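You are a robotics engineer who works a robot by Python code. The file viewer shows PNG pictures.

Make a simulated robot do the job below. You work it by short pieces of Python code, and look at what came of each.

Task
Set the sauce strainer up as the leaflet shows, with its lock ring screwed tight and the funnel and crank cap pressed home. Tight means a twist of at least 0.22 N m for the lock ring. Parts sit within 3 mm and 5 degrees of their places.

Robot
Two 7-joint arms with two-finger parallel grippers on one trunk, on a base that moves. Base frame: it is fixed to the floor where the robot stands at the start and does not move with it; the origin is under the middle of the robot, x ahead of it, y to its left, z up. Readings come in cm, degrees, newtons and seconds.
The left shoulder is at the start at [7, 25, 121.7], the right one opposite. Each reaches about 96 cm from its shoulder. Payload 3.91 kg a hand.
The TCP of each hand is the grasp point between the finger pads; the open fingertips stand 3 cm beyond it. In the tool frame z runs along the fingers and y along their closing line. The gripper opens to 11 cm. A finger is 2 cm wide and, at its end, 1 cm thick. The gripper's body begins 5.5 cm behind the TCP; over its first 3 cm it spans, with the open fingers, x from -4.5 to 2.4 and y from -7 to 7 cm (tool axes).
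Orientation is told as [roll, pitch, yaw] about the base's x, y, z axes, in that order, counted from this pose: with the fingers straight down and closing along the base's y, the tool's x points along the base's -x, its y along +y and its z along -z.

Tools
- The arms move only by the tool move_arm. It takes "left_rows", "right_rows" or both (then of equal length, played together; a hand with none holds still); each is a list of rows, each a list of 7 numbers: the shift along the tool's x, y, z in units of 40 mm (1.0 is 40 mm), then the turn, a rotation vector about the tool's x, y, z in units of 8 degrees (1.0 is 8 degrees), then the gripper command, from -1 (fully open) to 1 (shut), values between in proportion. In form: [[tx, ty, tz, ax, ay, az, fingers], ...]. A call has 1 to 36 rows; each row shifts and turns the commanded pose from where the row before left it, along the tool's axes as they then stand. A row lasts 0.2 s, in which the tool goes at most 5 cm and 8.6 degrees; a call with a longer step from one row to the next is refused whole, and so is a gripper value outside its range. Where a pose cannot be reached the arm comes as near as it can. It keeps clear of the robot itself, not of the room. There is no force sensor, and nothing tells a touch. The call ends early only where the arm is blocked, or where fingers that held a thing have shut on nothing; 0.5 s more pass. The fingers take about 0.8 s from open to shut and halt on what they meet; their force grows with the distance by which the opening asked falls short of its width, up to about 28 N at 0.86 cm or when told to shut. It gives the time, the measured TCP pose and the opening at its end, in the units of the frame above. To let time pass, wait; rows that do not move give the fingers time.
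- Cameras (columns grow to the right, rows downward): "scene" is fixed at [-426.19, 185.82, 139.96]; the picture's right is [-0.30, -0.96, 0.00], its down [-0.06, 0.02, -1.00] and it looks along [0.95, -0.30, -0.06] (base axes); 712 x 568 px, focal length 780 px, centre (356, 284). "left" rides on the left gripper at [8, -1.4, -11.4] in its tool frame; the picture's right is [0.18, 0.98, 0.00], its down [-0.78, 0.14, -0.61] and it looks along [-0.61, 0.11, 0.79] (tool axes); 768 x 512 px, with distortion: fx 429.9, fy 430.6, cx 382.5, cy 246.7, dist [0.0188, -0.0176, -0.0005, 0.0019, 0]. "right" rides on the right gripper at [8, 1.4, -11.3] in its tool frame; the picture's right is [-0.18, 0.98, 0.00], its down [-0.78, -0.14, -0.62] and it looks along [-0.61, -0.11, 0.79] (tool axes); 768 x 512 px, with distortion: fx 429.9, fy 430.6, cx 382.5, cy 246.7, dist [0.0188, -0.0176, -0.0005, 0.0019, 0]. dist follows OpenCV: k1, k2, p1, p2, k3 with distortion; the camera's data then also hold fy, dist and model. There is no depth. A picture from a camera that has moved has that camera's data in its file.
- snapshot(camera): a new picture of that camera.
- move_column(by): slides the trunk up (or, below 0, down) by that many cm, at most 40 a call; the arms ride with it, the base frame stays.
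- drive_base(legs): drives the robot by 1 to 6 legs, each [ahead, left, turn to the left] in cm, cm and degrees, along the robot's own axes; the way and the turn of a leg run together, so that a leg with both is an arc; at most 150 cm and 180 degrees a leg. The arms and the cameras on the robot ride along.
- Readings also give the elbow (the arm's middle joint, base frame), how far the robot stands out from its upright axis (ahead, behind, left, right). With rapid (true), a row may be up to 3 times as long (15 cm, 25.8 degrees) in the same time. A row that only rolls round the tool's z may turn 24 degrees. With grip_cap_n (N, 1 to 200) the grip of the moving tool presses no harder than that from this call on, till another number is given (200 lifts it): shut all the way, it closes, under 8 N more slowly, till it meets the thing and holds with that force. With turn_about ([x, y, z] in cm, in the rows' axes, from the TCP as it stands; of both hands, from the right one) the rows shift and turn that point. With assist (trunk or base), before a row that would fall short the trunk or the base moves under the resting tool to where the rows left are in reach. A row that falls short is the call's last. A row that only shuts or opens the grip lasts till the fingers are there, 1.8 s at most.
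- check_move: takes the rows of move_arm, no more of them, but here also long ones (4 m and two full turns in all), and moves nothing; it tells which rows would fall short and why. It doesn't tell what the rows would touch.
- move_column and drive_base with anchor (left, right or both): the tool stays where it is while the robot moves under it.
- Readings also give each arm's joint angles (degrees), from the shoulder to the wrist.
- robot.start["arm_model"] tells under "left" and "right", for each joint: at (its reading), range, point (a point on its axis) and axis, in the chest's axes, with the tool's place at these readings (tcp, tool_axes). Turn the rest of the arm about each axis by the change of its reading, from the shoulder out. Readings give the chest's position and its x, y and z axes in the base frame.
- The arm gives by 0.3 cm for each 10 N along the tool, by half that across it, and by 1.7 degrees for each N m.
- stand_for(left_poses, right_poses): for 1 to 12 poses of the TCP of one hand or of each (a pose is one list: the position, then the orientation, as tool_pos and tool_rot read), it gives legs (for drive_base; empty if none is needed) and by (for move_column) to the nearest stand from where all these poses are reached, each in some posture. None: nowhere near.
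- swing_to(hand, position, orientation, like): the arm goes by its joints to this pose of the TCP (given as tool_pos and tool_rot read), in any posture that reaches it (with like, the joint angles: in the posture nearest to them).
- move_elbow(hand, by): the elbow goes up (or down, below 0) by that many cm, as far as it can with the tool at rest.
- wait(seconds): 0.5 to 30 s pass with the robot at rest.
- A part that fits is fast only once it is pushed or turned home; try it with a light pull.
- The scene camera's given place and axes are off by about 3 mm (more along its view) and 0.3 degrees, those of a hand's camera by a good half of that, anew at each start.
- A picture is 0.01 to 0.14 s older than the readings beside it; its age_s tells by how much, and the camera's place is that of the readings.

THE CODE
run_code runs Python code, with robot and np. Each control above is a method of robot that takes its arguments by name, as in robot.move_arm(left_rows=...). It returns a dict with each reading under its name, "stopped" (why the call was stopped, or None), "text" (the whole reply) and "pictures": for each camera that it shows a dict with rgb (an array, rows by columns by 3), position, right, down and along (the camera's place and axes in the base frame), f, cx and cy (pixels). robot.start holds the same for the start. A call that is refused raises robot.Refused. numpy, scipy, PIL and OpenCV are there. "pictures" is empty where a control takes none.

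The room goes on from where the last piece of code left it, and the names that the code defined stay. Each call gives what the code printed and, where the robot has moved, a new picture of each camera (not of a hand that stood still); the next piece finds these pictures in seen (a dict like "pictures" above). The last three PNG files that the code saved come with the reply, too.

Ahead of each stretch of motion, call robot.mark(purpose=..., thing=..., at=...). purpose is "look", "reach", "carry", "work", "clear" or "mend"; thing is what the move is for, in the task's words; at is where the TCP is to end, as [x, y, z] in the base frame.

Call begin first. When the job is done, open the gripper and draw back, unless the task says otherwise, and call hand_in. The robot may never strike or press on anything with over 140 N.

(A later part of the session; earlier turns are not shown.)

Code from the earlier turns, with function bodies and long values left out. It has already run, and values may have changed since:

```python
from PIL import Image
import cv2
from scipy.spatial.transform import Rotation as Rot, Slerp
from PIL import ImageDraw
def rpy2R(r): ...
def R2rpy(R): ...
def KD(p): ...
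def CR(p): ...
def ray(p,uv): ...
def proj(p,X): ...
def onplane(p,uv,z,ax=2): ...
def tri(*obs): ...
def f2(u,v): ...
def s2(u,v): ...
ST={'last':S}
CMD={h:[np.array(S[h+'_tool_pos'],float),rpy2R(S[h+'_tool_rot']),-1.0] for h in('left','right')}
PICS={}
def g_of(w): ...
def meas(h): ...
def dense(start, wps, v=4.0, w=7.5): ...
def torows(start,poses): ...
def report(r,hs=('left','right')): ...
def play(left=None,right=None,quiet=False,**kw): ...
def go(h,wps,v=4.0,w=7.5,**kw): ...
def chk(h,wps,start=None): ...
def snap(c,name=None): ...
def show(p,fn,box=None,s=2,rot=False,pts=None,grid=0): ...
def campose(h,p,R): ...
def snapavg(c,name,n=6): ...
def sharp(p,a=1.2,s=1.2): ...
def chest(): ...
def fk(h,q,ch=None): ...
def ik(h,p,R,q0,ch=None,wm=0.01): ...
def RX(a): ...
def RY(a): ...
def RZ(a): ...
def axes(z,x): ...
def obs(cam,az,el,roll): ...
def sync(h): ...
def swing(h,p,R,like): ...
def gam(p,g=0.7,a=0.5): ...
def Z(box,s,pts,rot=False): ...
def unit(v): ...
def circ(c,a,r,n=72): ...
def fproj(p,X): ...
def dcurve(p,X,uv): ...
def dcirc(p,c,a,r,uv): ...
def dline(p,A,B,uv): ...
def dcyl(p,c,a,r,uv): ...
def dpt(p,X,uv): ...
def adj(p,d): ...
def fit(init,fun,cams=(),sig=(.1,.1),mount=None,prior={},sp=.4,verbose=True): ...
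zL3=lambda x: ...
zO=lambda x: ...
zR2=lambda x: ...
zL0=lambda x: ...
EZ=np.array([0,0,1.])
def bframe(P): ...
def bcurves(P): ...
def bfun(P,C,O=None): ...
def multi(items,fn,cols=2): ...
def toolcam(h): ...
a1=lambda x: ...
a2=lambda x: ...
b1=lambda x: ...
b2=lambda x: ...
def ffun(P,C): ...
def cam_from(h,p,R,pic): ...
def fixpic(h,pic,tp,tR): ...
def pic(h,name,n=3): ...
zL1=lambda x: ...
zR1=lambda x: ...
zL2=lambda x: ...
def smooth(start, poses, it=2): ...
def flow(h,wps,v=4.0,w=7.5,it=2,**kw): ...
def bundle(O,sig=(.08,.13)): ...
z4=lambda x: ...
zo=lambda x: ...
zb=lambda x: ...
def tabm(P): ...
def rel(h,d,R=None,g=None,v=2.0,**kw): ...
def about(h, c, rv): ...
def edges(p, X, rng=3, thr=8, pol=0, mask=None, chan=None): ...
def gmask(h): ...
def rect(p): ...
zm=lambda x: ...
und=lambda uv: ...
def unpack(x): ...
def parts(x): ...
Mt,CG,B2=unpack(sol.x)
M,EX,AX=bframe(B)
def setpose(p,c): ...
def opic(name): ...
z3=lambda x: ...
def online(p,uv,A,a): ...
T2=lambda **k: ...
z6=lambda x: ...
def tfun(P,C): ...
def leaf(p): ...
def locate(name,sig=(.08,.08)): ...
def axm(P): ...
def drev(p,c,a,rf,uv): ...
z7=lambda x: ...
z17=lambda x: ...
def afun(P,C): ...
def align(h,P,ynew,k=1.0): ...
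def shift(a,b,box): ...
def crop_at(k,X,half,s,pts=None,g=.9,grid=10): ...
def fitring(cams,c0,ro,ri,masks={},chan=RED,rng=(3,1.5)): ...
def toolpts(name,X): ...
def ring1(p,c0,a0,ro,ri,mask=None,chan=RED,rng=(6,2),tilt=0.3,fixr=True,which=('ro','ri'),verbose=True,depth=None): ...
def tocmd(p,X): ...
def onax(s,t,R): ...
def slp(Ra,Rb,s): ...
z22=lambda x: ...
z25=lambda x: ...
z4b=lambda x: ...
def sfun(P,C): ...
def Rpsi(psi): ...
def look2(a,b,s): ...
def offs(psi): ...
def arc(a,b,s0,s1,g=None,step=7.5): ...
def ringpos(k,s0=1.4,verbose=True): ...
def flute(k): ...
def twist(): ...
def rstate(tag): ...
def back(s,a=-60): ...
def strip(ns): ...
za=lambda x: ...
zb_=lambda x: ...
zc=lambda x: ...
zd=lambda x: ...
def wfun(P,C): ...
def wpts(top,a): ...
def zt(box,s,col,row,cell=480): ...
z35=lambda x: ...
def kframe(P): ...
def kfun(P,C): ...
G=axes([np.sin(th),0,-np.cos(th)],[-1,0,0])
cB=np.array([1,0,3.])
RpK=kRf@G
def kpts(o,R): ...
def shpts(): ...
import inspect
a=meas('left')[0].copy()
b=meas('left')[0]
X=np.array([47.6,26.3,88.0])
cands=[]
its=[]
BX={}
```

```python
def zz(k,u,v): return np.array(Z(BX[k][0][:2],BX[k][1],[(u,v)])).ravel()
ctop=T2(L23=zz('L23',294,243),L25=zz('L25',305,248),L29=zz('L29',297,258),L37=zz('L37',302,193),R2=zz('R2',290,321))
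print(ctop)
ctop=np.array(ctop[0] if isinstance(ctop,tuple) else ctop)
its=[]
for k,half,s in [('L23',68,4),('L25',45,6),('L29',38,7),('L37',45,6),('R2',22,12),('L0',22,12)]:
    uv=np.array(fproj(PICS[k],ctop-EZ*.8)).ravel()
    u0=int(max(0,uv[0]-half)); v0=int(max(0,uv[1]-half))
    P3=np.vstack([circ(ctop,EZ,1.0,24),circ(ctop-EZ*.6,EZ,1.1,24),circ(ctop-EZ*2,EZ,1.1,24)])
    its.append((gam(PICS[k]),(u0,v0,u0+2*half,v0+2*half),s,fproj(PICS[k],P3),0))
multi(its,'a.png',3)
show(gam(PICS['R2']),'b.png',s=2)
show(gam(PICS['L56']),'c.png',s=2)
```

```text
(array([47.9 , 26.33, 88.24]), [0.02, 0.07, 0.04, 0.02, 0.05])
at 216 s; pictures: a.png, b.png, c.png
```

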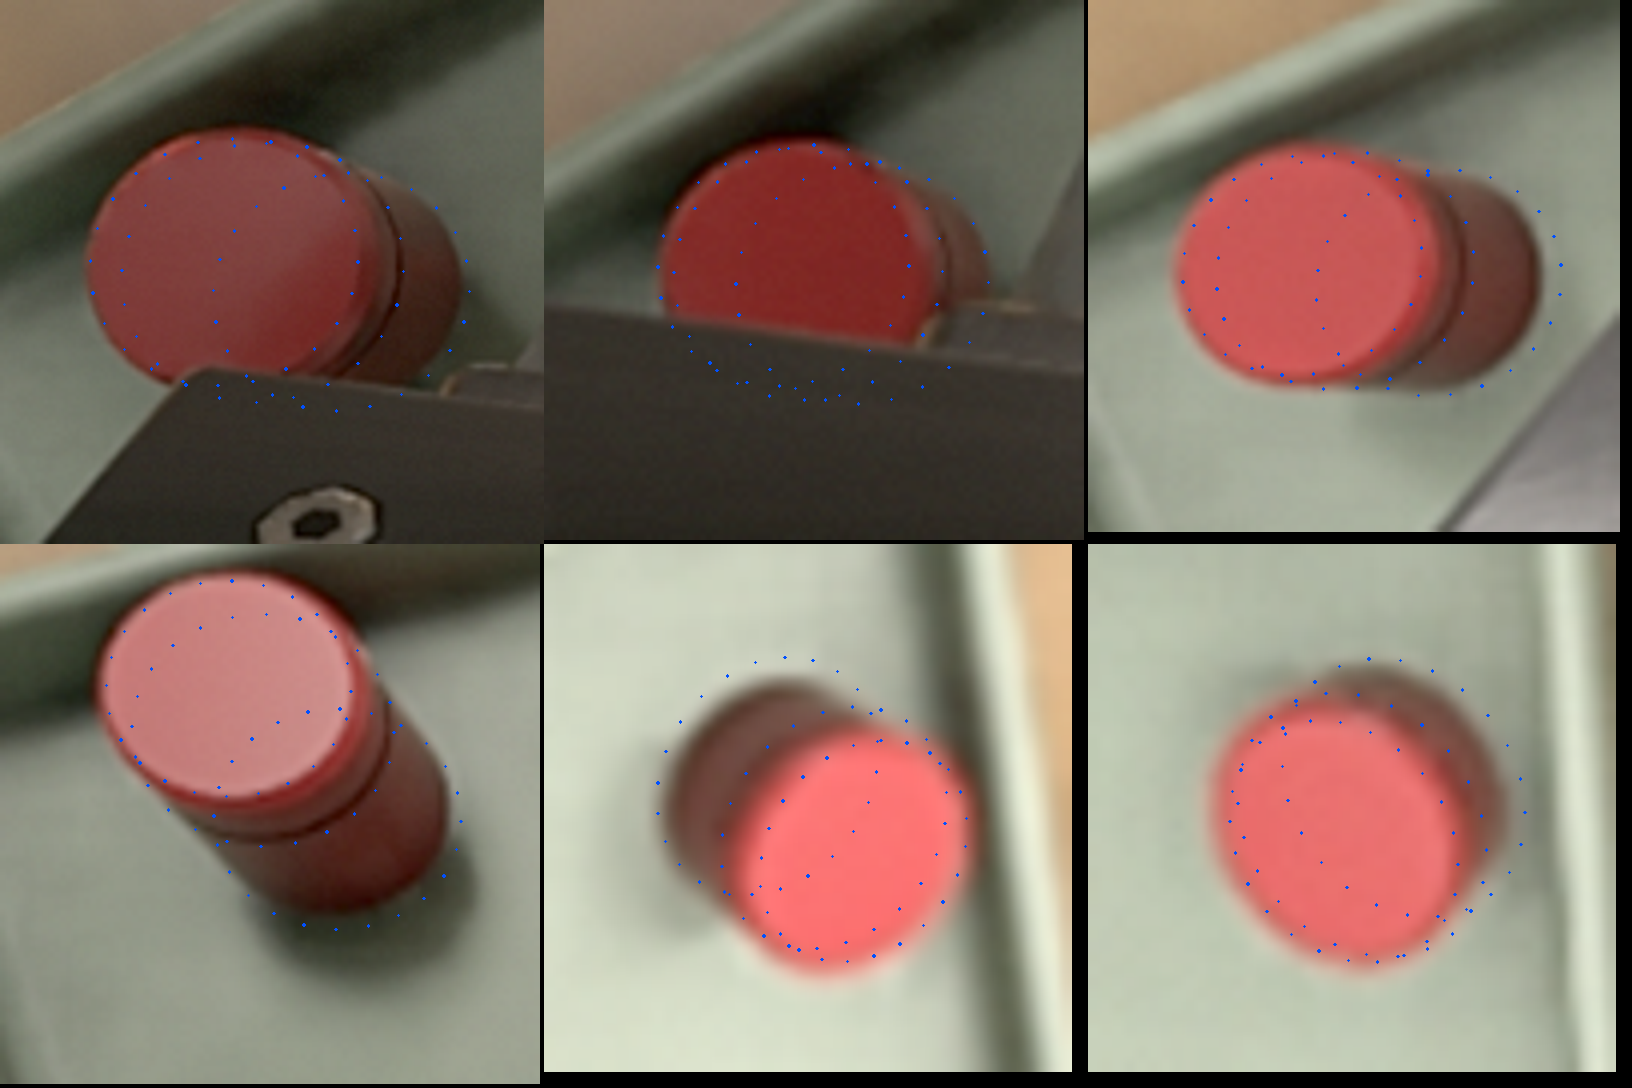

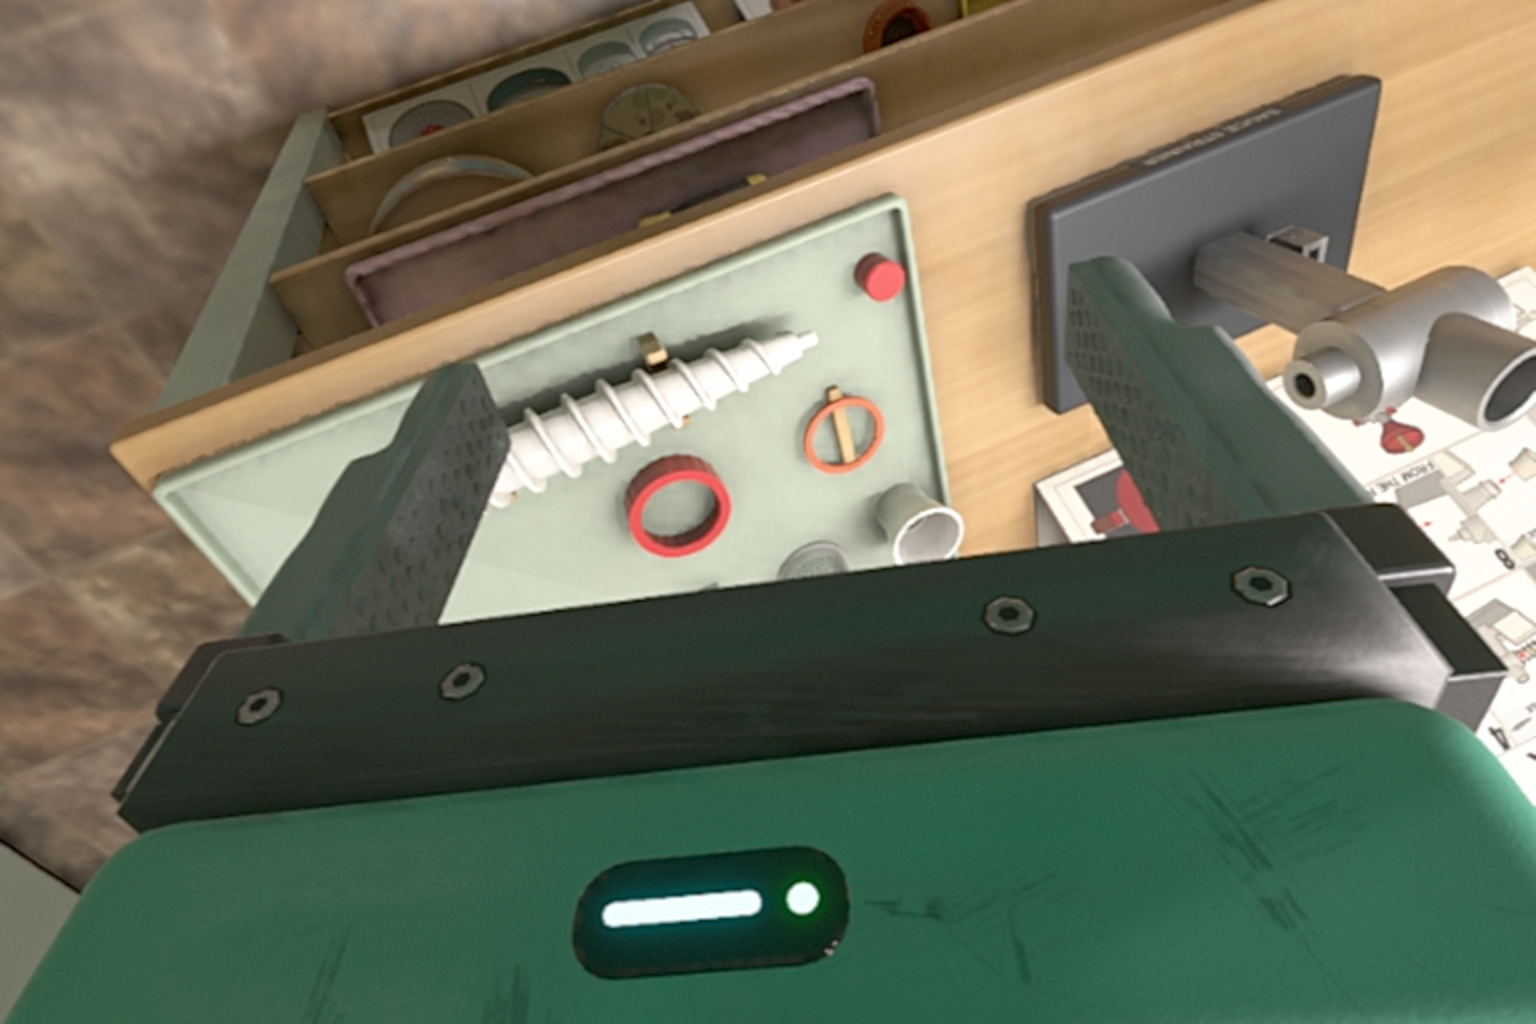

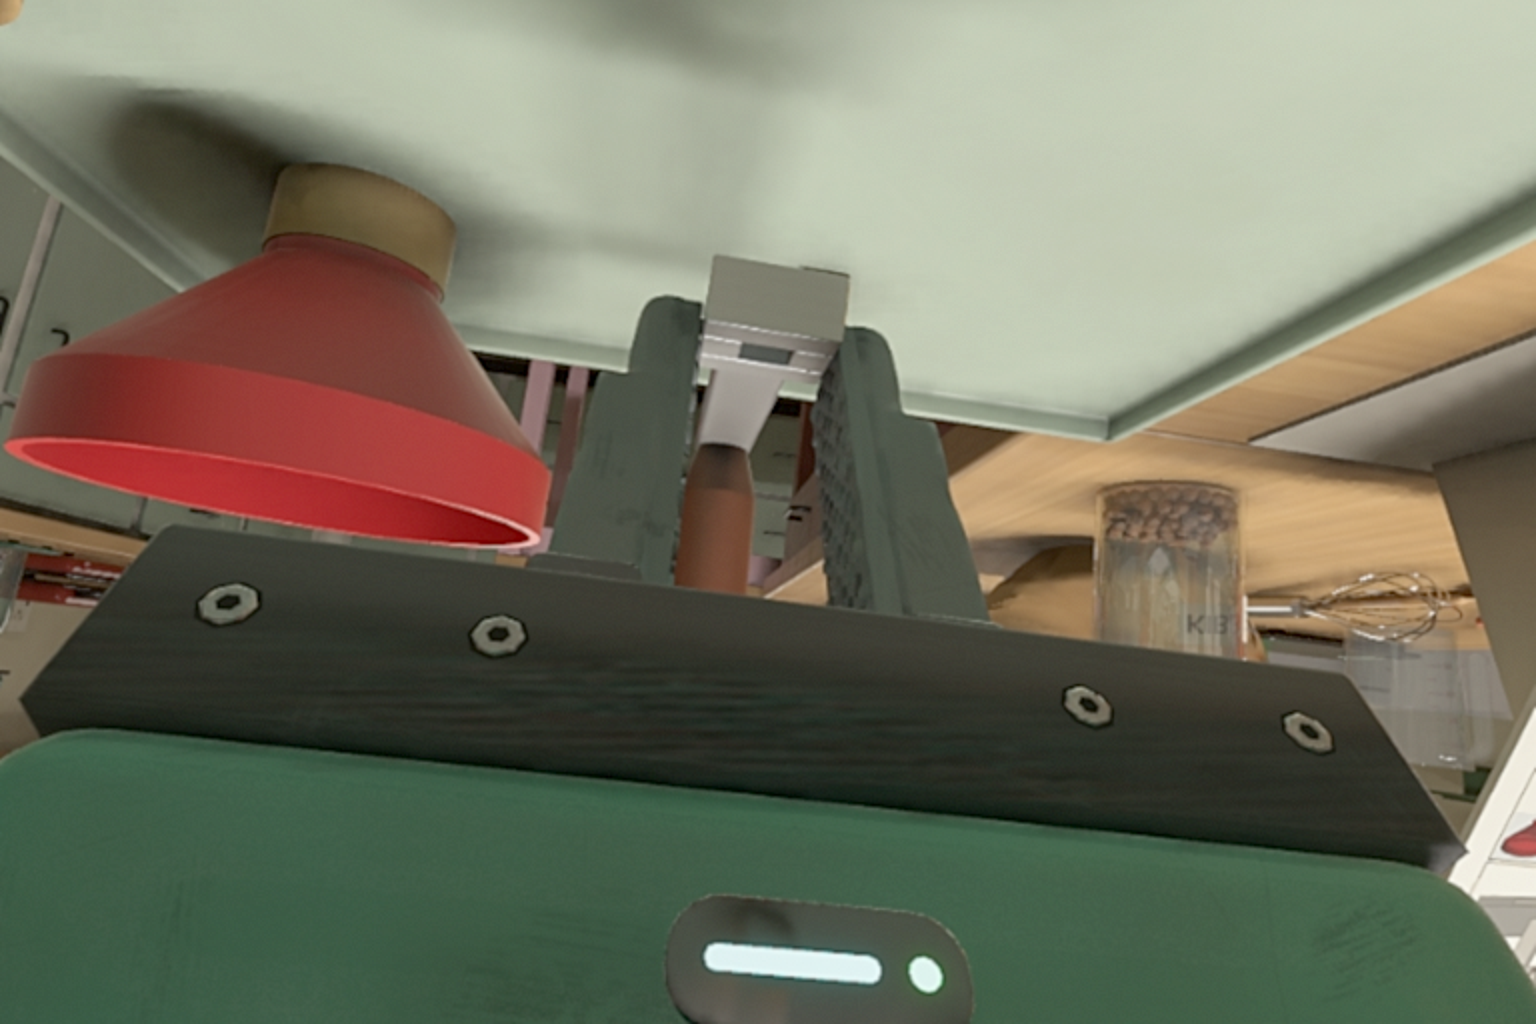

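```python
p=PICS['R2']
for uv in [(893,200),(915,300),(935,480),(700,280),(165,485)]:
    print(uv,[onplane(p,np.array(uv)/2,z).round(2) for z in (87.0,87.5)])
print('floor',[onplane(p,np.array(uv)/2,86.5).round(2) for uv in [(889,211),(905,310),(700,290)]])
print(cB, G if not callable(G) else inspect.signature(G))
print(RpK, RpK.T@AX)
L=ST['last']; print({k:v for k,v in L.items() if k not in('pictures','text')})
print([ (j['range']) for j in robot.start['arm_model']['left']['joints']] if 'joints' in robot.start['arm_model']['left'] else robot.start['arm_model']['left'])
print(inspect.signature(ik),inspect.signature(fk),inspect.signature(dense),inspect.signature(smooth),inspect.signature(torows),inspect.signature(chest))
```

```text
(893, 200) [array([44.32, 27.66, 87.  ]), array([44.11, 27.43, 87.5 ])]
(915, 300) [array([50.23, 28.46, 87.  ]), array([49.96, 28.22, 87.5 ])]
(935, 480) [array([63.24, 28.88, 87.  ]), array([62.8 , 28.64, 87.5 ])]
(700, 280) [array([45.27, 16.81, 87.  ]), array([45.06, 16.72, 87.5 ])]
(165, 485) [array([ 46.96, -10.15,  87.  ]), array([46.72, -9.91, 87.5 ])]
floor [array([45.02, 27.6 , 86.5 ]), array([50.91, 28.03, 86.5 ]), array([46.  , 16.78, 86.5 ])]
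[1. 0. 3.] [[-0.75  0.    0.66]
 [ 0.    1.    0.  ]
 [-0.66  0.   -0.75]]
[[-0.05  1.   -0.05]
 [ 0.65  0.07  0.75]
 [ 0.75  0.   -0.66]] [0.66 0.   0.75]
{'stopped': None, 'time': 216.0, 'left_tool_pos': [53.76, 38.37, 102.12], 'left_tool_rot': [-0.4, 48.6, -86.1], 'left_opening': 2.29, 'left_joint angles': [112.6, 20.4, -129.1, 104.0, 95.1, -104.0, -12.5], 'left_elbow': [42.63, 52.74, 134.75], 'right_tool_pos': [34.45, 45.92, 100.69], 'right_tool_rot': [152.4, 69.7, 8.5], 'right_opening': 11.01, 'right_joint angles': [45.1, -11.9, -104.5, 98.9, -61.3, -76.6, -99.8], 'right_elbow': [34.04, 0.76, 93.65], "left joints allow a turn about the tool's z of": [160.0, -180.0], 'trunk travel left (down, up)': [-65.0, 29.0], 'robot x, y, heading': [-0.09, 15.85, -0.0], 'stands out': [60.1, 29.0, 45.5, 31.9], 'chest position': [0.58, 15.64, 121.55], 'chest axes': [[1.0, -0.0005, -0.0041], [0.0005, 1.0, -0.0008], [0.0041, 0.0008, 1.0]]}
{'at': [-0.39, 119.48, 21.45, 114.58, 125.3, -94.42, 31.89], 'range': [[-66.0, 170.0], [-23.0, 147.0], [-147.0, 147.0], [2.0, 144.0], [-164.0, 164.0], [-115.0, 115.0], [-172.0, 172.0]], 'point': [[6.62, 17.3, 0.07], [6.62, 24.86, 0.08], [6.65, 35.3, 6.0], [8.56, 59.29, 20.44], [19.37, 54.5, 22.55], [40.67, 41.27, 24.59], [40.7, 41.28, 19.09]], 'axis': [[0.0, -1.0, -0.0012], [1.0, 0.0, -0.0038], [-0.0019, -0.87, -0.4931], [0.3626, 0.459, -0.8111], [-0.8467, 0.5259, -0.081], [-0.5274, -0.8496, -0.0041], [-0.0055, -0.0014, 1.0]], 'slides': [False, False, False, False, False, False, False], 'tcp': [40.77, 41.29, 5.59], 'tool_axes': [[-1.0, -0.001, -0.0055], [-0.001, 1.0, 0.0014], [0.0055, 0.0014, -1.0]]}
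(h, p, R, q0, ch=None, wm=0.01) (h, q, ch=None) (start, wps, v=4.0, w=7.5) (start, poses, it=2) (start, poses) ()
at 216 s; pictures: none, as the robot has not moved
```

```python
def ortho(k,x0,x1,y0,y1,z,s=40):
    xs=np.linspace(x1,x0,int((x1-x0)*s)); ys=np.linspace(y1,y0,int((y1-y0)*s))
    XX,YY=np.meshgrid(xs,ys,indexing='ij')
    P=np.stack([XX.ravel(),YY.ravel(),np.full(XX.size,z)],1)
    uv=np.array(fproj(PICS[k],P)).reshape(len(xs),len(ys),2).astype(np.float32)
    im=cv2.remap(np.asarray(gam(PICS[k])['rgb']).astype(np.uint8),uv[...,0],uv[...,1],cv2.INTER_CUBIC)
    im=Image.fromarray(im); d=ImageDraw.Draw(im)
    st_=1 if s>=25 else 5
    for x in range(int(np.ceil(x0/st_)*st_),int(x1)+1,st_):
        d.text((0,(x1-x)*s),str(x),fill=(0,0,255))
        for y in range(int(np.ceil(y0/st_)*st_),int(y1)+1,st_):
            d.ellipse([(y1-y)*s-1,(x1-x)*s-1,(y1-y)*s+1,(x1-x)*s+1],fill=(0,0,255))
    for y in range(int(np.ceil(y0/st_)*st_),int(y1)+1,st_): d.text(((y1-y)*s,0),str(y),fill=(0,0,255))
    return np.array(im)
ims=[ortho(k,42,53,20,32,86.47) for k in ['L23','L29','L37','L0','R2','L3']]
Image.fromarray(np.vstack([np.hstack(ims[:3]),np.hstack(ims[3:])])).save('a.png')
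```

```text
at 216 s; pictures: a.png
```

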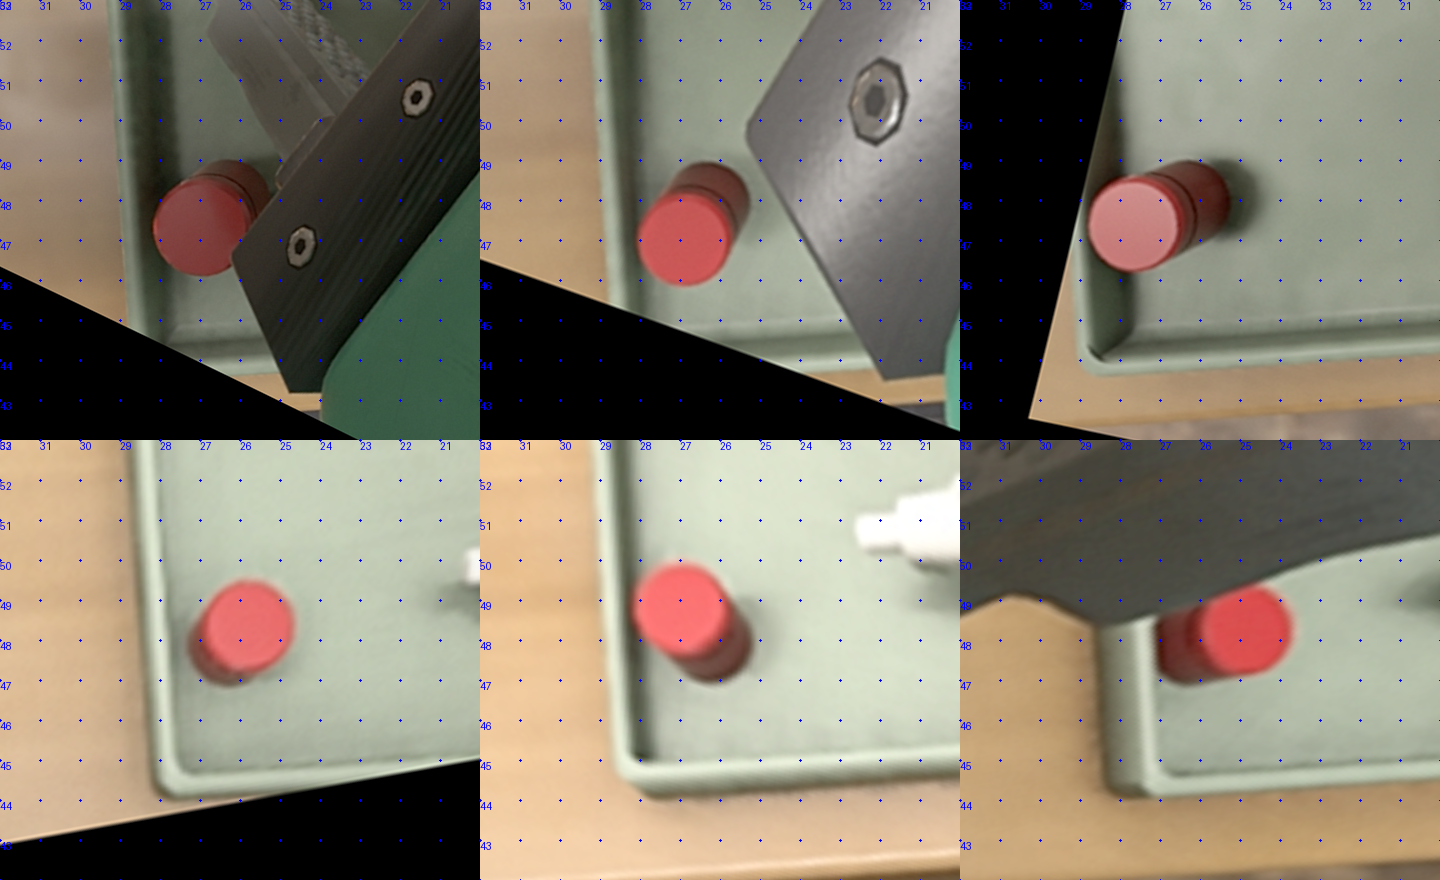

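```python
ctop=np.array([47.92,26.32,88.27])
qc=np.array(L['left_joint angles'])
def capB(hd,zl=86.85,back=0.0):
    R=RZ(hd)@G; hv=np.array([np.cos(np.radians(hd)),np.sin(np.radians(hd)),0])
    return np.array([ctop[0],ctop[1],zl])-hv*back-R@cB,R
def roll(R,d): return R@Rot.from_rotvec([0,0,np.radians(d)]).as_matrix()
p0=CMD['left'][0]
for hd in (65,75,85,92):
    pg,Rg=capB(hd)
    for sg in (1,-1):
        q=qc.copy()
        for (P_,R_) in [(p0-AX*4+EZ*3,RpK),(p0-AX*8+EZ*3,roll(RpK,sg*45)),(p0-AX*12+EZ*1,roll(RpK,sg*90)),(p0-AX*15-EZ*3,roll(RpK,sg*135)),(pg,Rg)]:
            r=ik('left',P_,R_,q); q=np.array(r[0])
        print(hd,sg,pg.round(2),[np.round(x,1) for x in r])
```

```text
65 1 [47.41 25.22 89.77] [array([ 116. ,  -14.4, -147. ,  116.4,   86.3,  -65.4, -172. ]), np.float64(4.7)]
65 -1 [47.41 25.22 89.77] [array([  94.5,    9. , -122.6,  110.5,   74.1,  -98.8,  169.1]), np.float64(0.0)]
75 1 [47.61 25.15 89.77] [array([ 109.3,   -6. , -139.8,  111.6,   90. ,  -77.4, -172. ]), np.float64(4.3)]
75 -1 [47.61 25.15 89.77] [array([ 115.9,  -13.2, -147. ,  106. ,  104.1,  -66.8,  172. ]), np.float64(0.4)]
85 1 [47.81 25.11 89.77] [array([  99.5,    3.7, -128.2,  106. ,   90. ,  -92.7, -172. ]), np.float64(3.2)]
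85 -1 [47.81 25.11 89.77] [array([ 114.7,  -12.2, -147. ,  101.4,  111.9,  -69.4,  172. ]), np.float64(0.9)]
92 1 [47.96 25.11 89.77] [array([  93.8,    7.9, -121.3,  102. ,   90. , -100.1, -172. ]), np.float64(2.0)]
92 -1 [47.96 25.11 89.77] [array([ 113.8,  -11.3, -147. ,   98.2,  116.9,  -71.5,  172. ]), np.float64(1.4)]
at 216 s; pictures: none, as the robot has not moved
```

```python
cA=np.array([-1.,0,3])
def capA(hd,tilt=41,zl=86.95,back=0.0):
    hv=np.array([np.cos(np.radians(hd)),np.sin(np.radians(hd)),0]); t=np.radians(tilt)
    R=axes(hv*np.sin(t)-EZ*np.cos(t),hv*np.cos(t)+EZ*np.sin(t))
    return np.array([ctop[0],ctop[1],zl])-hv*back-R@cA,R
def rax(a,d): return Rot.from_rotvec(unit(a)*np.radians(d)).as_matrix()
print(fk('left',qc))
for tilt in (41,33):
    pg,Rg=capA(92.7,tilt)
    r=ik('left',pg,Rg,qc); qg=r[0]; print('pick',tilt,pg.round(2),np.round(r[0],1),round(r[1],2))
    a_t=Rg.T@(-EZ); e_t=Rg.T@(np.array([ctop[0],ctop[1],86.47])-pg)
    t=np.radians(tilt)
    Rp0=axes(AX*np.cos(t)-EZ*np.sin(t),-AX*np.sin(t)-EZ*np.cos(t))
    print((Rp0@a_t).round(3),e_t)
    for ps_ in (-20,0,15,30,45,60,90):
        Rp=rax(AX,-ps_)@Rp0; pp=M+AX*(-10.7)-Rp@e_t
        for sg in (-1,1):
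            q=qg.copy()
            for (P_,R_) in [(pg+EZ*5,roll(Rg,sg*45)),(pg+EZ*10,roll(Rg,sg*90)),(pp-AX*5,Rp),(pp,Rp)]:
                r=ik('left',P_,R_,q); q=np.array(r[0])
            print('  psi',ps_,sg,Rp[:,2].round(2),np.round(r[0],1),round(r[1],2))
```

```text
(array([ 53.56,  38.28, 102.51]), array([[-0.05,  1.  , -0.06],
       [ 0.66,  0.07,  0.75],
       [ 0.75, -0.  , -0.66]]), [array([  7.21,  32.94, 121.58]), array([  7.21,  40.5 , 121.58]), array([ 17.6 ,  44.67, 125.9 ]), array([ 42.82,  52.96, 135.02]), array([ 47.9 ,  43.93, 128.94]), array([ 54.62,  24.05, 115.06]), array([ 54.32,  28.17, 111.43])])
pick 41 [47.98 25.11 89.87] [  96.1    6.7 -123.8   99.6   93.2  -97.3    3. ] 0.0
[-0.07  1.    0.  ] [-1.31  0.    3.36]
  psi -20 -1 [-0.28  0.74 -0.62] [ 112.7   13.7 -134.3   93.4  109.3 -104.7  148.3] 0.0
  psi -20 1 [-0.28  0.74 -0.62] [ 100.8   21.6 -116.   107.9  103.7 -115.  -172. ] 13.72
  psi 0 -1 [-0.05  0.75 -0.66] [ 114.8   15.7 -132.8  102.4   98.7 -100.2  167.5] 0.0
  psi 0 1 [-0.05  0.75 -0.66] [ 102.9   21.7 -117.7  109.1   91.1 -115.  -172. ] 7.36
  psi 15 -1 [ 0.12  0.76 -0.63] [ 126.     4.8 -147.   105.   103.8  -83.   172. ] 3.21
  psi 15 1 [ 0.12  0.76 -0.63] [ 116.    14.8 -133.9  110.5   90.   -98.2 -172. ] 2.03
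  psi 30 -1 [ 0.28  0.78 -0.57] [  95.9   32.2 -107.8  110.8   59.4 -115.   172. ] 7.36
  psi 30 1 [ 0.28  0.78 -0.57] [ 116.5   14.3 -135.   113.5   82.1  -98.8 -161.7] 0.0
  psi 45 -1 [ 0.41  0.78 -0.46] [  82.5   39.7  -96.6  117.5   33.8 -115.   172. ] 10.3
  psi 45 1 [ 0.41  0.78 -0.46] [ 116.8   10.8 -138.5  117.    75.3 -100.1 -145.4] 0.0
  psi 60 -1 [ 0.52  0.79 -0.33] [ 13.   -8.5 -25.9 118.8 -73.5 -97.9 112.5] 0.0
  psi 60 1 [ 0.52  0.79 -0.33] [ 116.     6.3 -142.4  118.7   70.  -103.6 -128.9] 0.0
  psi 90 -1 [ 0.6  0.8 -0. ] [  7.6  -1.3 -30.7 116.4 -84.2 -86.2 146.4] 0.0
  psi 90 1 [ 0.6  0.8 -0. ] [ 111.4    0.  -147.   116.7   64.8 -115.  -101.2] 1.96
pick 33 [47.96 25.53 90.01] [  95.3   12.4 -120.3  103.5   89.9  -93.5    2.6] 0.0
[-0.07  1.   -0.  ] [-1.26 -0.    3.4 ]
  psi -20 -1 [-0.24  0.82 -0.51] [ 112.3    9.2 -137.7   92.8  108.1 -107.2  148.7] 0.0
  psi -20 1 [-0.24  0.82 -0.51] [ 103.2   16.9 -122.8  107.5  104.4 -115.  -172. ] 13.83
  psi 0 -1 [-0.06  0.84 -0.54] [ 114.4   10.3 -136.9  100.1   99.8 -103.   168.2] 0.0
  psi 0 1 [-0.06  0.84 -0.54] [ 105.2   16.6 -124.7  106.9   93.5 -115.  -172. ] 7.02
  psi 15 -1 [ 0.08  0.85 -0.53] [ 122.4    2.  -147.   101.   103.5  -90.6  172. ] 3.7
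  psi 15 1 [ 0.08  0.85 -0.53] [ 112.1   12.8 -133.   106.6   90.  -106.4 -172. ] 1.69
  psi 30 -1 [ 0.21  0.86 -0.47] [ 101.4   25.4 -117.2  104.4   66.1 -115.   172. ] 8.89
  psi 30 1 [ 0.21  0.86 -0.47] [ 115.1    9.5 -137.6  109.    86.1 -102.8 -161. ] 0.0
  psi 45 -1 [ 0.33  0.86 -0.39] [  89.5   35.5 -105.   111.2   40.4 -115.   172. ] 12.72
  psi 45 1 [ 0.33  0.86 -0.39] [ 115.4    6.6 -140.3  111.8   81.  -103.6 -145.1] 0.0
  psi 60 -1 [ 0.41  0.87 -0.27] [  14.6  -10.   -25.7  113.2  -81.  -100.1  114.7] 0.0
  psi 60 1 [ 0.41  0.87 -0.27] [ 114.7    3.1 -143.4  113.2   77.  -106.2 -129.2] 0.0
  psi 90 -1 [ 0.49  0.87 -0.  ] [ 10.7  -4.1 -30.  111.4 -89.1 -91.9 147.4] 0.0
  psi 90 1 [ 0.49  0.87 -0.  ] [ 111.1   -1.5 -147.   111.9   72.6 -115.  -100.8] 1.72
at 216 s; pictures: none, as the robot has not moved
```

```python
pg,Rg=capA(92.7,41)
p0=CMD['left'][0].copy()
robot.mark(purpose='clear',thing='crank',at=list(map(float,p0-AX*4+EZ*2)))
go('left',[(p0-AX*0.1,None,g_of(3.5))])
print(ST['last']['left_opening'])
pre=pg+EZ*3.5-AX*0.5
robot.mark(purpose='reach',thing='crank cap',at=list(map(float,pg)))
flow('left',[(p0-AX*4+EZ*1.5,None,None,2.5),(np.array([50.3,27,100.5]),Rg,None),(pre,Rg,None,3)])
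p=pic('left','L62'); o=opic('O39')
def cappts(c_top,a):  # a: from open end to top
    return np.vstack([circ(c_top,a,1.0,24),circ(c_top-a*.55,a,1.1,24),circ(c_top-a*1.8,a,1.08,24)])
uv=np.array(fproj(p,ctop)).ravel(); u0,v0=int(uv[0]-90),int(max(0,uv[1]-90))
multi([(gam(p),(u0,v0,u0+180,v0+180),4,fproj(p,cappts(ctop,EZ)),0),(gam(PICS['O39']),(588,80,768,260),4,None,0)],'a.png',2); print(u0,v0)
```

```text
t 216.8 stopped None
left [ 53.7   38.49 102.17] [ -0.2  49.1 -85.9] open 3.53 err [-0.16  0.17 -0.06] [0.09 0.14 0.31] q [112.6, 20.2, -129.2, 103.9, 95.0, -104.2, -12.4]
3.53
t 219.4 stopped None
left [47.98 24.83 93.34] [  0.2  41.1 -87.2] open 3.53 err [-0.03  0.22 -0.03] [ 0.11 -0.15 -0.03] q [101.9, 5.8, -124.3, 101.7, 98.1, -96.7, 2.7]
280 113
at 219 s; pictures: scene, left, a.png
```

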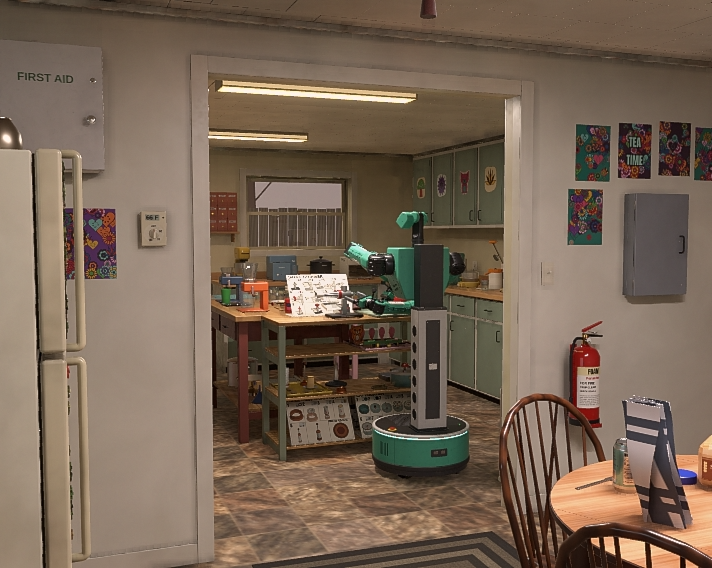

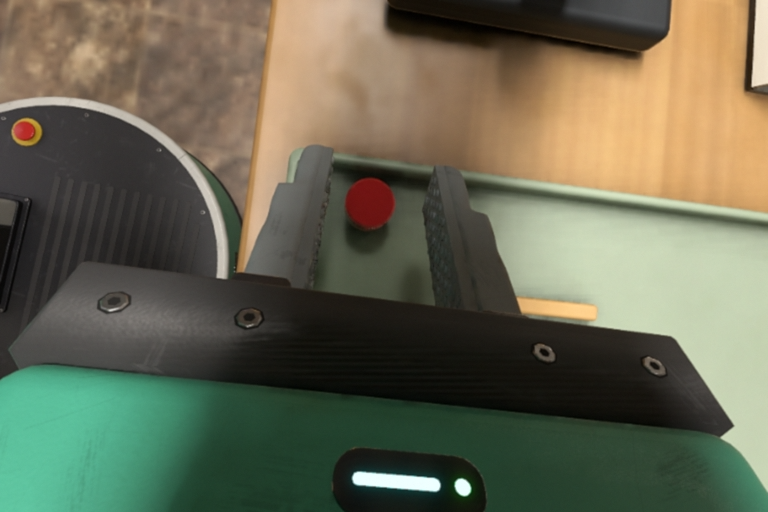

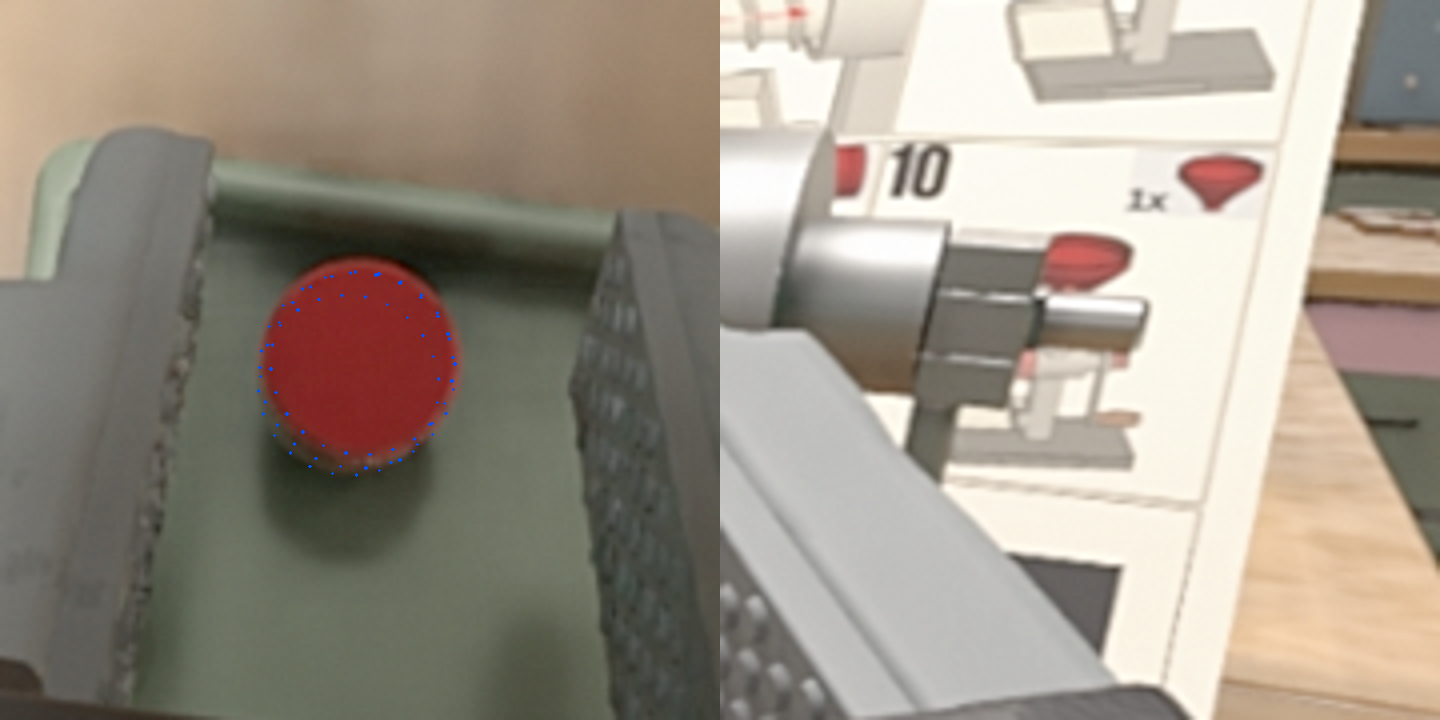

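```python
CMD['left'][0]=p['tp'].copy();CMD['left'][1]=p['tR'].copy()
ctop=np.array([47.92,26.36,88.27]); pg,Rg=capA(92.7,41,zl=86.92)
go('left',[(pg,Rg,None,1.5)])
p=pic('left','L63'); print(p['tp']+p['tR']@cA)
go('left',[(None,None,1.0)],grip_cap_n=200)
p=pic('left','L64')
its=[]
for k in ('L63','L64'):
    its.append((gam(PICS[k]),(290,100,470,280),4,fproj(PICS[k],cappts(ctop,EZ)),0))
multi(its,'a.png',2)
```

```text
t 220.4 stopped None
left [47.92 25.08 89.86] [ -0.2  40.7 -87.5] open 3.53 err [-0.06 -0.07  0.02] [-0.31  0.14 -0.07] q [98.3, 5.3, -125.9, 100.0, 95.4, -94.8, 3.0]
[47.89 26.25 86.95]
t 220.9 stopped None
left [47.89 25.07 89.87] [ -0.2  40.6 -87.6] open 2.05 err [-0.09 -0.08  0.03] [-0.41  0.13 -0.17] q [98.3, 5.3, -125.9, 100.0, 95.5, -94.8, 3.0]
at 221 s; pictures: scene, left, a.png
```

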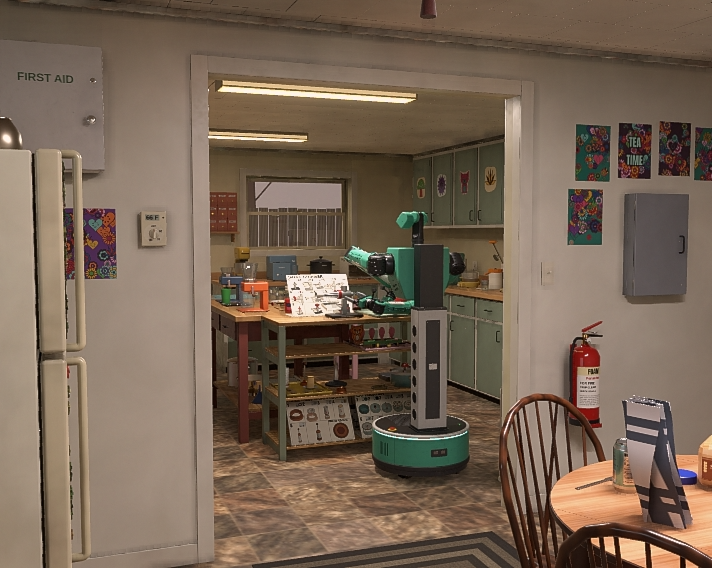

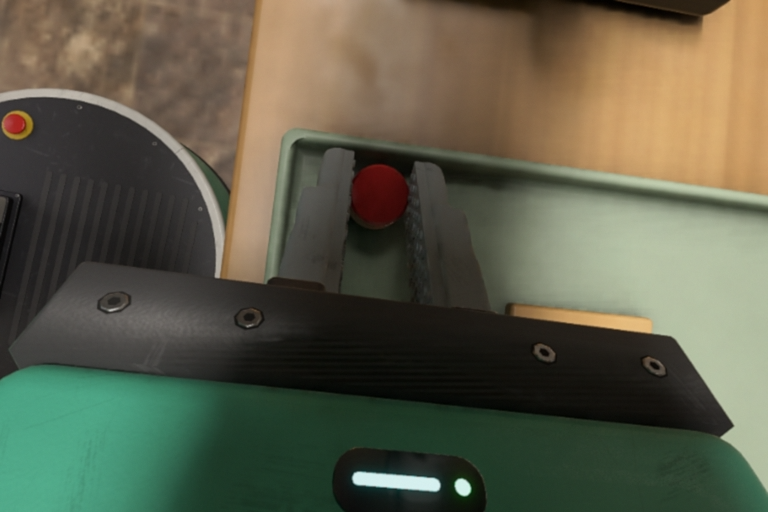

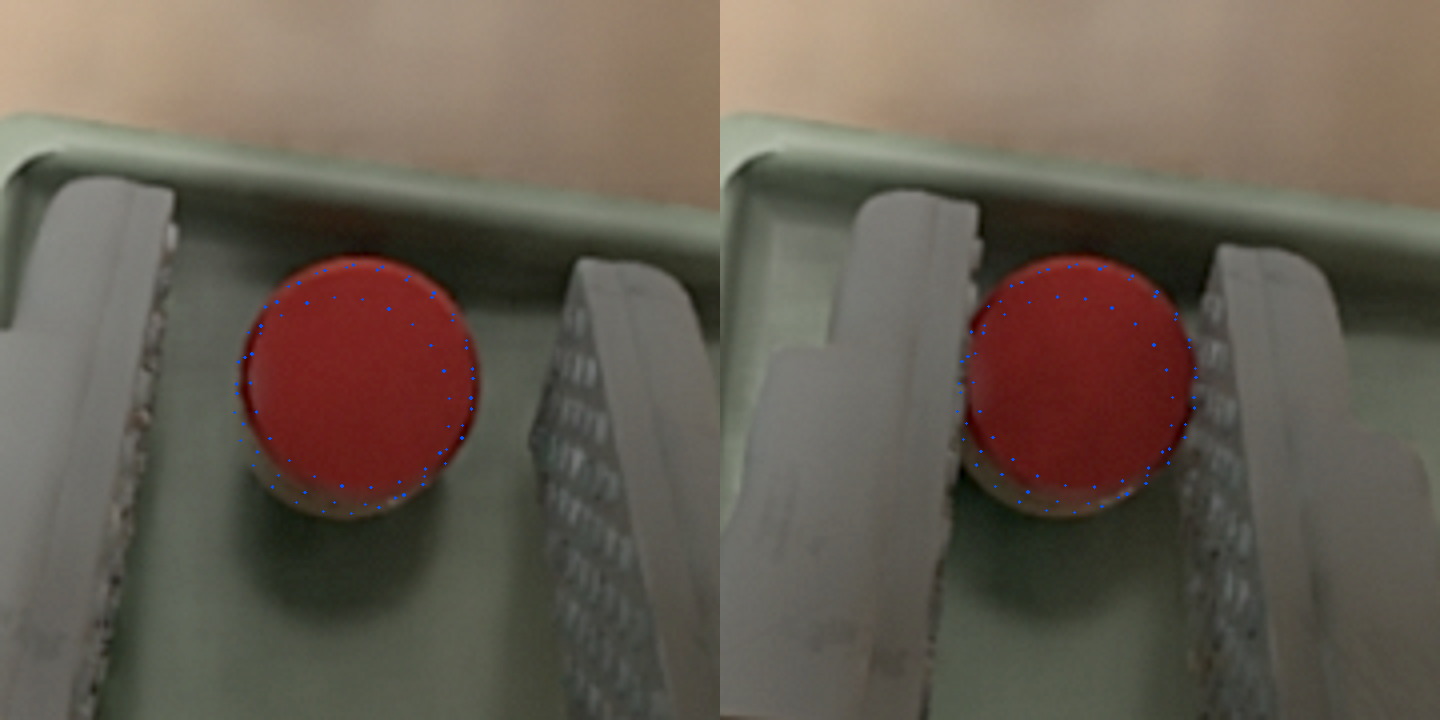

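```python
a_t=p['tR'].T@(-EZ); a_t[1]=0; a_t=unit(a_t)
e_t=p['tR'].T@(ctop-EZ*1.8-p['tp']); print(a_t,e_t); e_t[1]=0
t=np.arctan2(-a_t[0],a_t[2])
Rp0=axes(AX*np.cos(t)-EZ*np.sin(t),-AX*np.sin(t)-EZ*np.cos(t))
RpC=rax(AX,-55)@Rp0; print(RpC@a_t)
pp=M+AX*(-13.4)-RpC@e_t
wps=[(pg+EZ*3,Rg,None,2.0),(np.array([49.0,26,98]),slp(Rg,RpC,.35),None),(pp-AX*3.5,RpC,None),(pp,RpC,None,2)]
print(np.degrees(Rot.from_matrix(Rg.T@RpC).as_rotvec()),pp)
r=chk('left',wps); print(r['text'] if isinstance(r,dict) else r)
if r['every row is in reach']:
    robot.mark(purpose='carry',thing='crank cap',at=list(map(float,pp+AX*2.7)))
    flow('left',wps)
    p=pic('left','L65'); o=opic('O40')
    ce=p['tp']+p['tR']@e_t; ca=p['tR']@a_t
    P3=np.vstack([cappts(ce-ca*1.8,-ca),shpts()])
    multi([(gam(p),(290,100,470,280),4,fproj(p,P3),0),(gam(PICS['O40']),(588,80,768,260),4,fproj(PICS['O40'],P3),0)],'a.png',2)
```

```text
[-0.65  0.    0.76] [-1.23  0.06  3.44]
[-0.07  1.   -0.  ]
[ 10.4   47.66 132.24] [ 52.98  33.98 101.75]
every row is in reach
every row is in reach
at 221 s; pictures: scene
```

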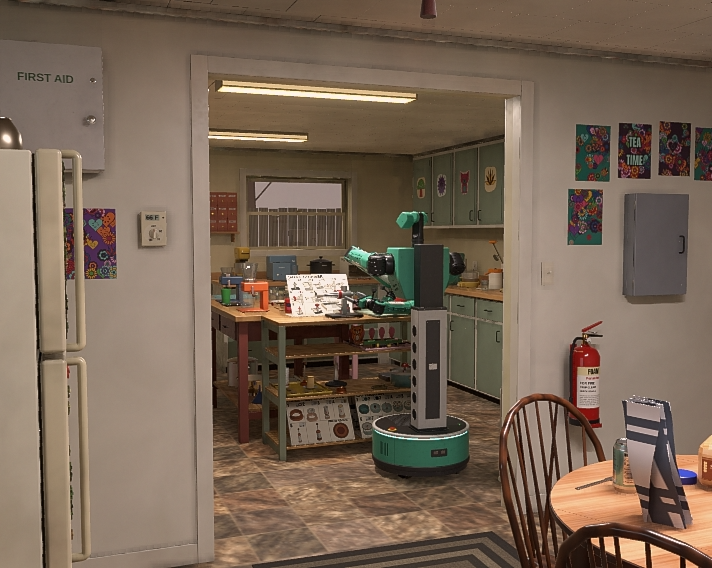

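```python
robot.mark(purpose='carry',thing='crank cap',at=list(map(float,pp+AX*2.7)))
flow('left',wps)
p=pic('left','L65'); o=opic('O40')
ce=p['tp']+p['tR']@e_t; ca=p['tR']@a_t
P3=np.vstack([cappts(ce-ca*1.8,-ca),shpts()])
multi([(gam(p),(290,100,470,280),4,fproj(p,P3),0),(gam(PICS['O40']),(588,80,768,260),4,fproj(PICS['O40'],P3),0)],'a.png',2)
```

```text
t 226.2 stopped None
left [ 52.89  33.88 101.83] [-65.2 -25.7 137.7] open 2.05 err [-0.09 -0.1   0.08] [-0.25  0.1   0.24] q [116.7, 3.6, -139.2, 115.8, 76.0, -102.4, -134.1]
at 226 s; pictures: scene, left, a.png
```

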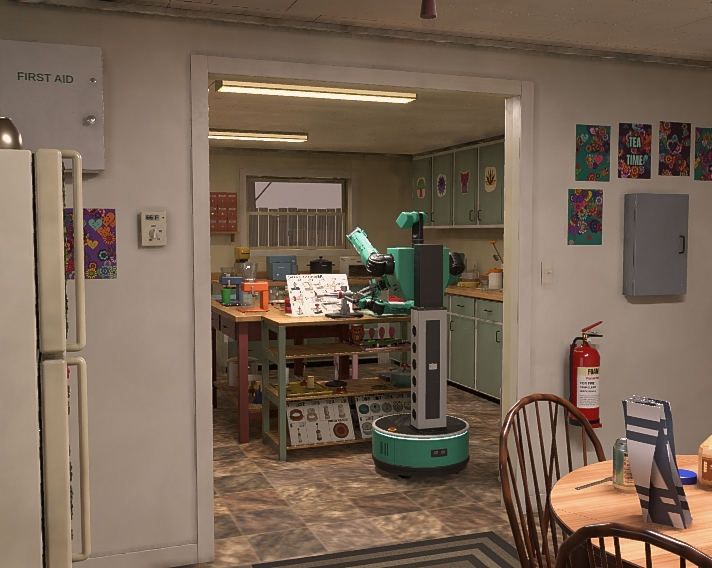

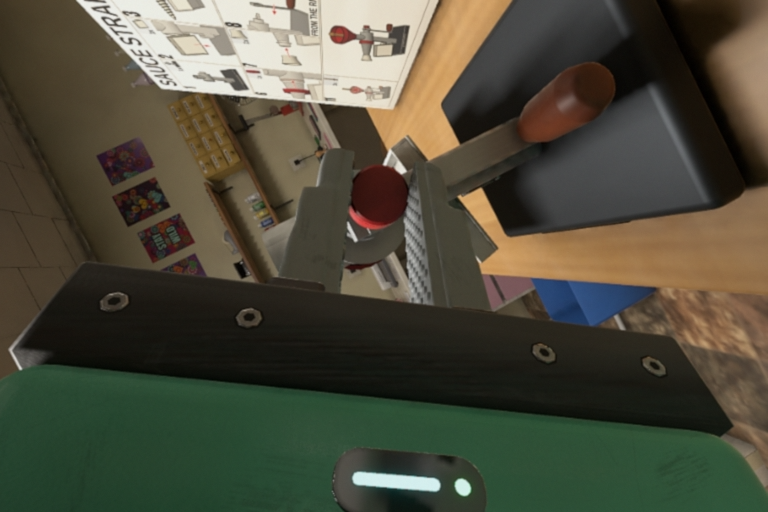

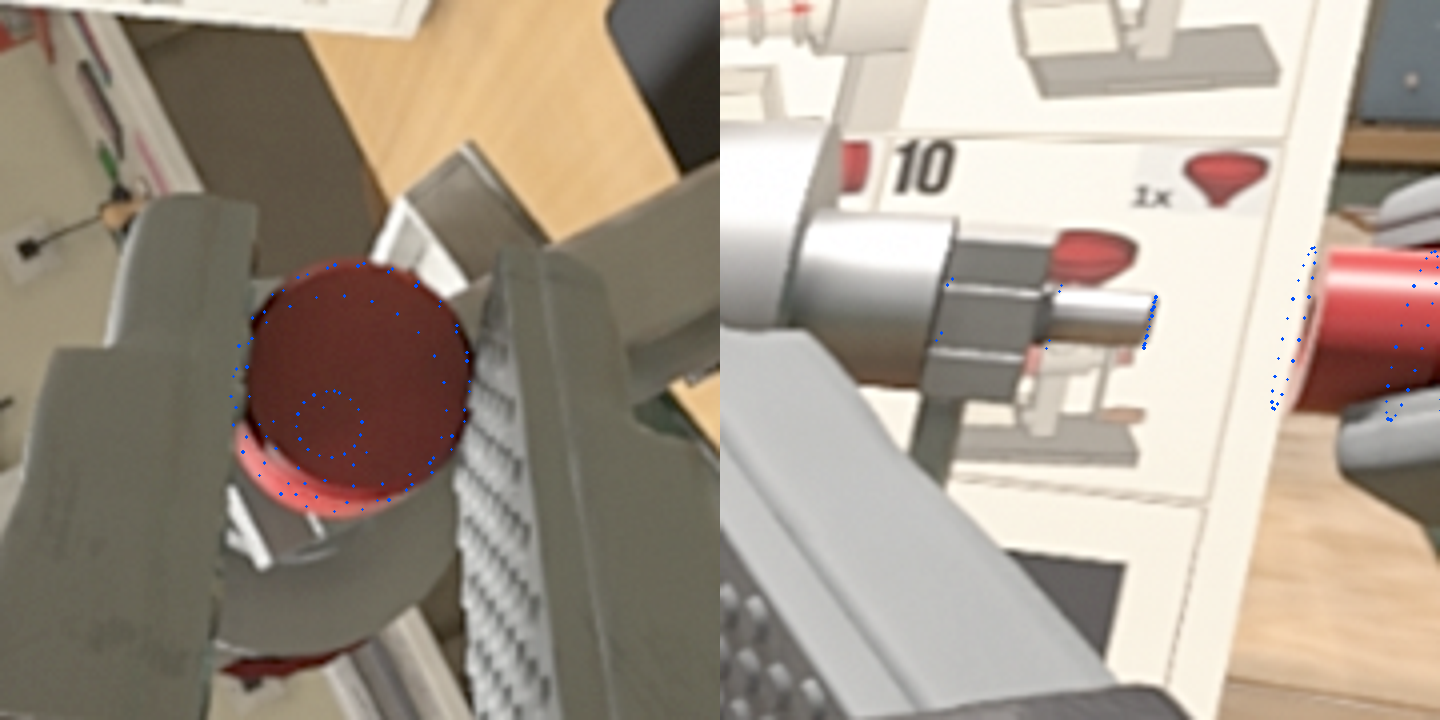

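```python
import copy
p_raw=copy.deepcopy(PICS['L65'])
r=locate('L65'); p=PICS['L65']
print(p['tp'],p_raw['tp'],np.array(p['position']),np.array(p_raw['position']),[k for k in p.keys()])
def hubpts(s0=-10.55):
    P=[]
    for t_ in np.linspace(-1.2,1.2,9):
        for sg in(-1.2,1.2):
            P.append(M+AX*s0+EX*t_+EZ*sg);P.append(M+AX*s0+EX*sg+EZ*t_)
    for t_ in np.linspace(0,1.2,5):
        for a_ in (-1.2,1.2):
            for b_ in (-1.2,1.2): P.append(M+AX*(s0+t_)+EX*a_+EZ*b_)
    return np.array(P)
P3=np.vstack([hubpts(),shpts()])
locate('L61')
multi([(gam(p),(330,150,430,270),7,fproj(p,P3),0),(gam(p_raw),(330,150,430,270),7,fproj(p_raw,P3),0),(gam(PICS['L61']),(335,110,435,230),7,fproj(PICS['L61'],P3),0),(gam(PICS['O40']),(620,100,720,220),7,fproj(PICS['O40'],P3),0)],'a.png',2)
print(B2)
```

```text
L65 99 shift [-0.05 -0.1  -0.08] [-0.01  0.1   0.02] rms 0.13
[ 53.02  33.93 101.81] [ 53.02  33.93 101.81] [ 53.59  20.26 103.63] [ 53.63  20.36 103.71] ['position', 'right', 'down', 'along', 'f', 'cx', 'cy', 'fy', 'dist', 'model', 'age_s', 'rgb', 'tp', 'tR', 'raw', 'dd', 'cmd', 'leaf']
L61 37 shift [ 0.04 -0.06 -0.02] [-0.04  0.03  0.05] rms 1.48
{'x': np.float64(52.89585279782518), 'y': np.float64(50.82840400710623), 'z': np.float64(100.99834953614096), 'yaw': np.float64(3.9367957601777457), 'R': np.float64(2.5205578010056993), 'Ri': np.float64(2.030546824178043), 'L': np.float64(7.466845895280934), 'L2': np.float64(9.29987091367684), 'rb': np.float64(1.2557016671292747), 'ny': np.float64(3.432567385620287), 'nz': np.float64(5.475429147260033), 'rn': np.float64(2.106782843835313), 'rni': np.float64(1.7324771370742313), 'sy': np.float64(-0.9849491069192562), 'sz': np.float64(-8.05021010064713), 'sl': np.float64(1.5898711010816151), 'sw': np.float64(0.7651109779777853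)}
at 226 s; pictures: a.png
```

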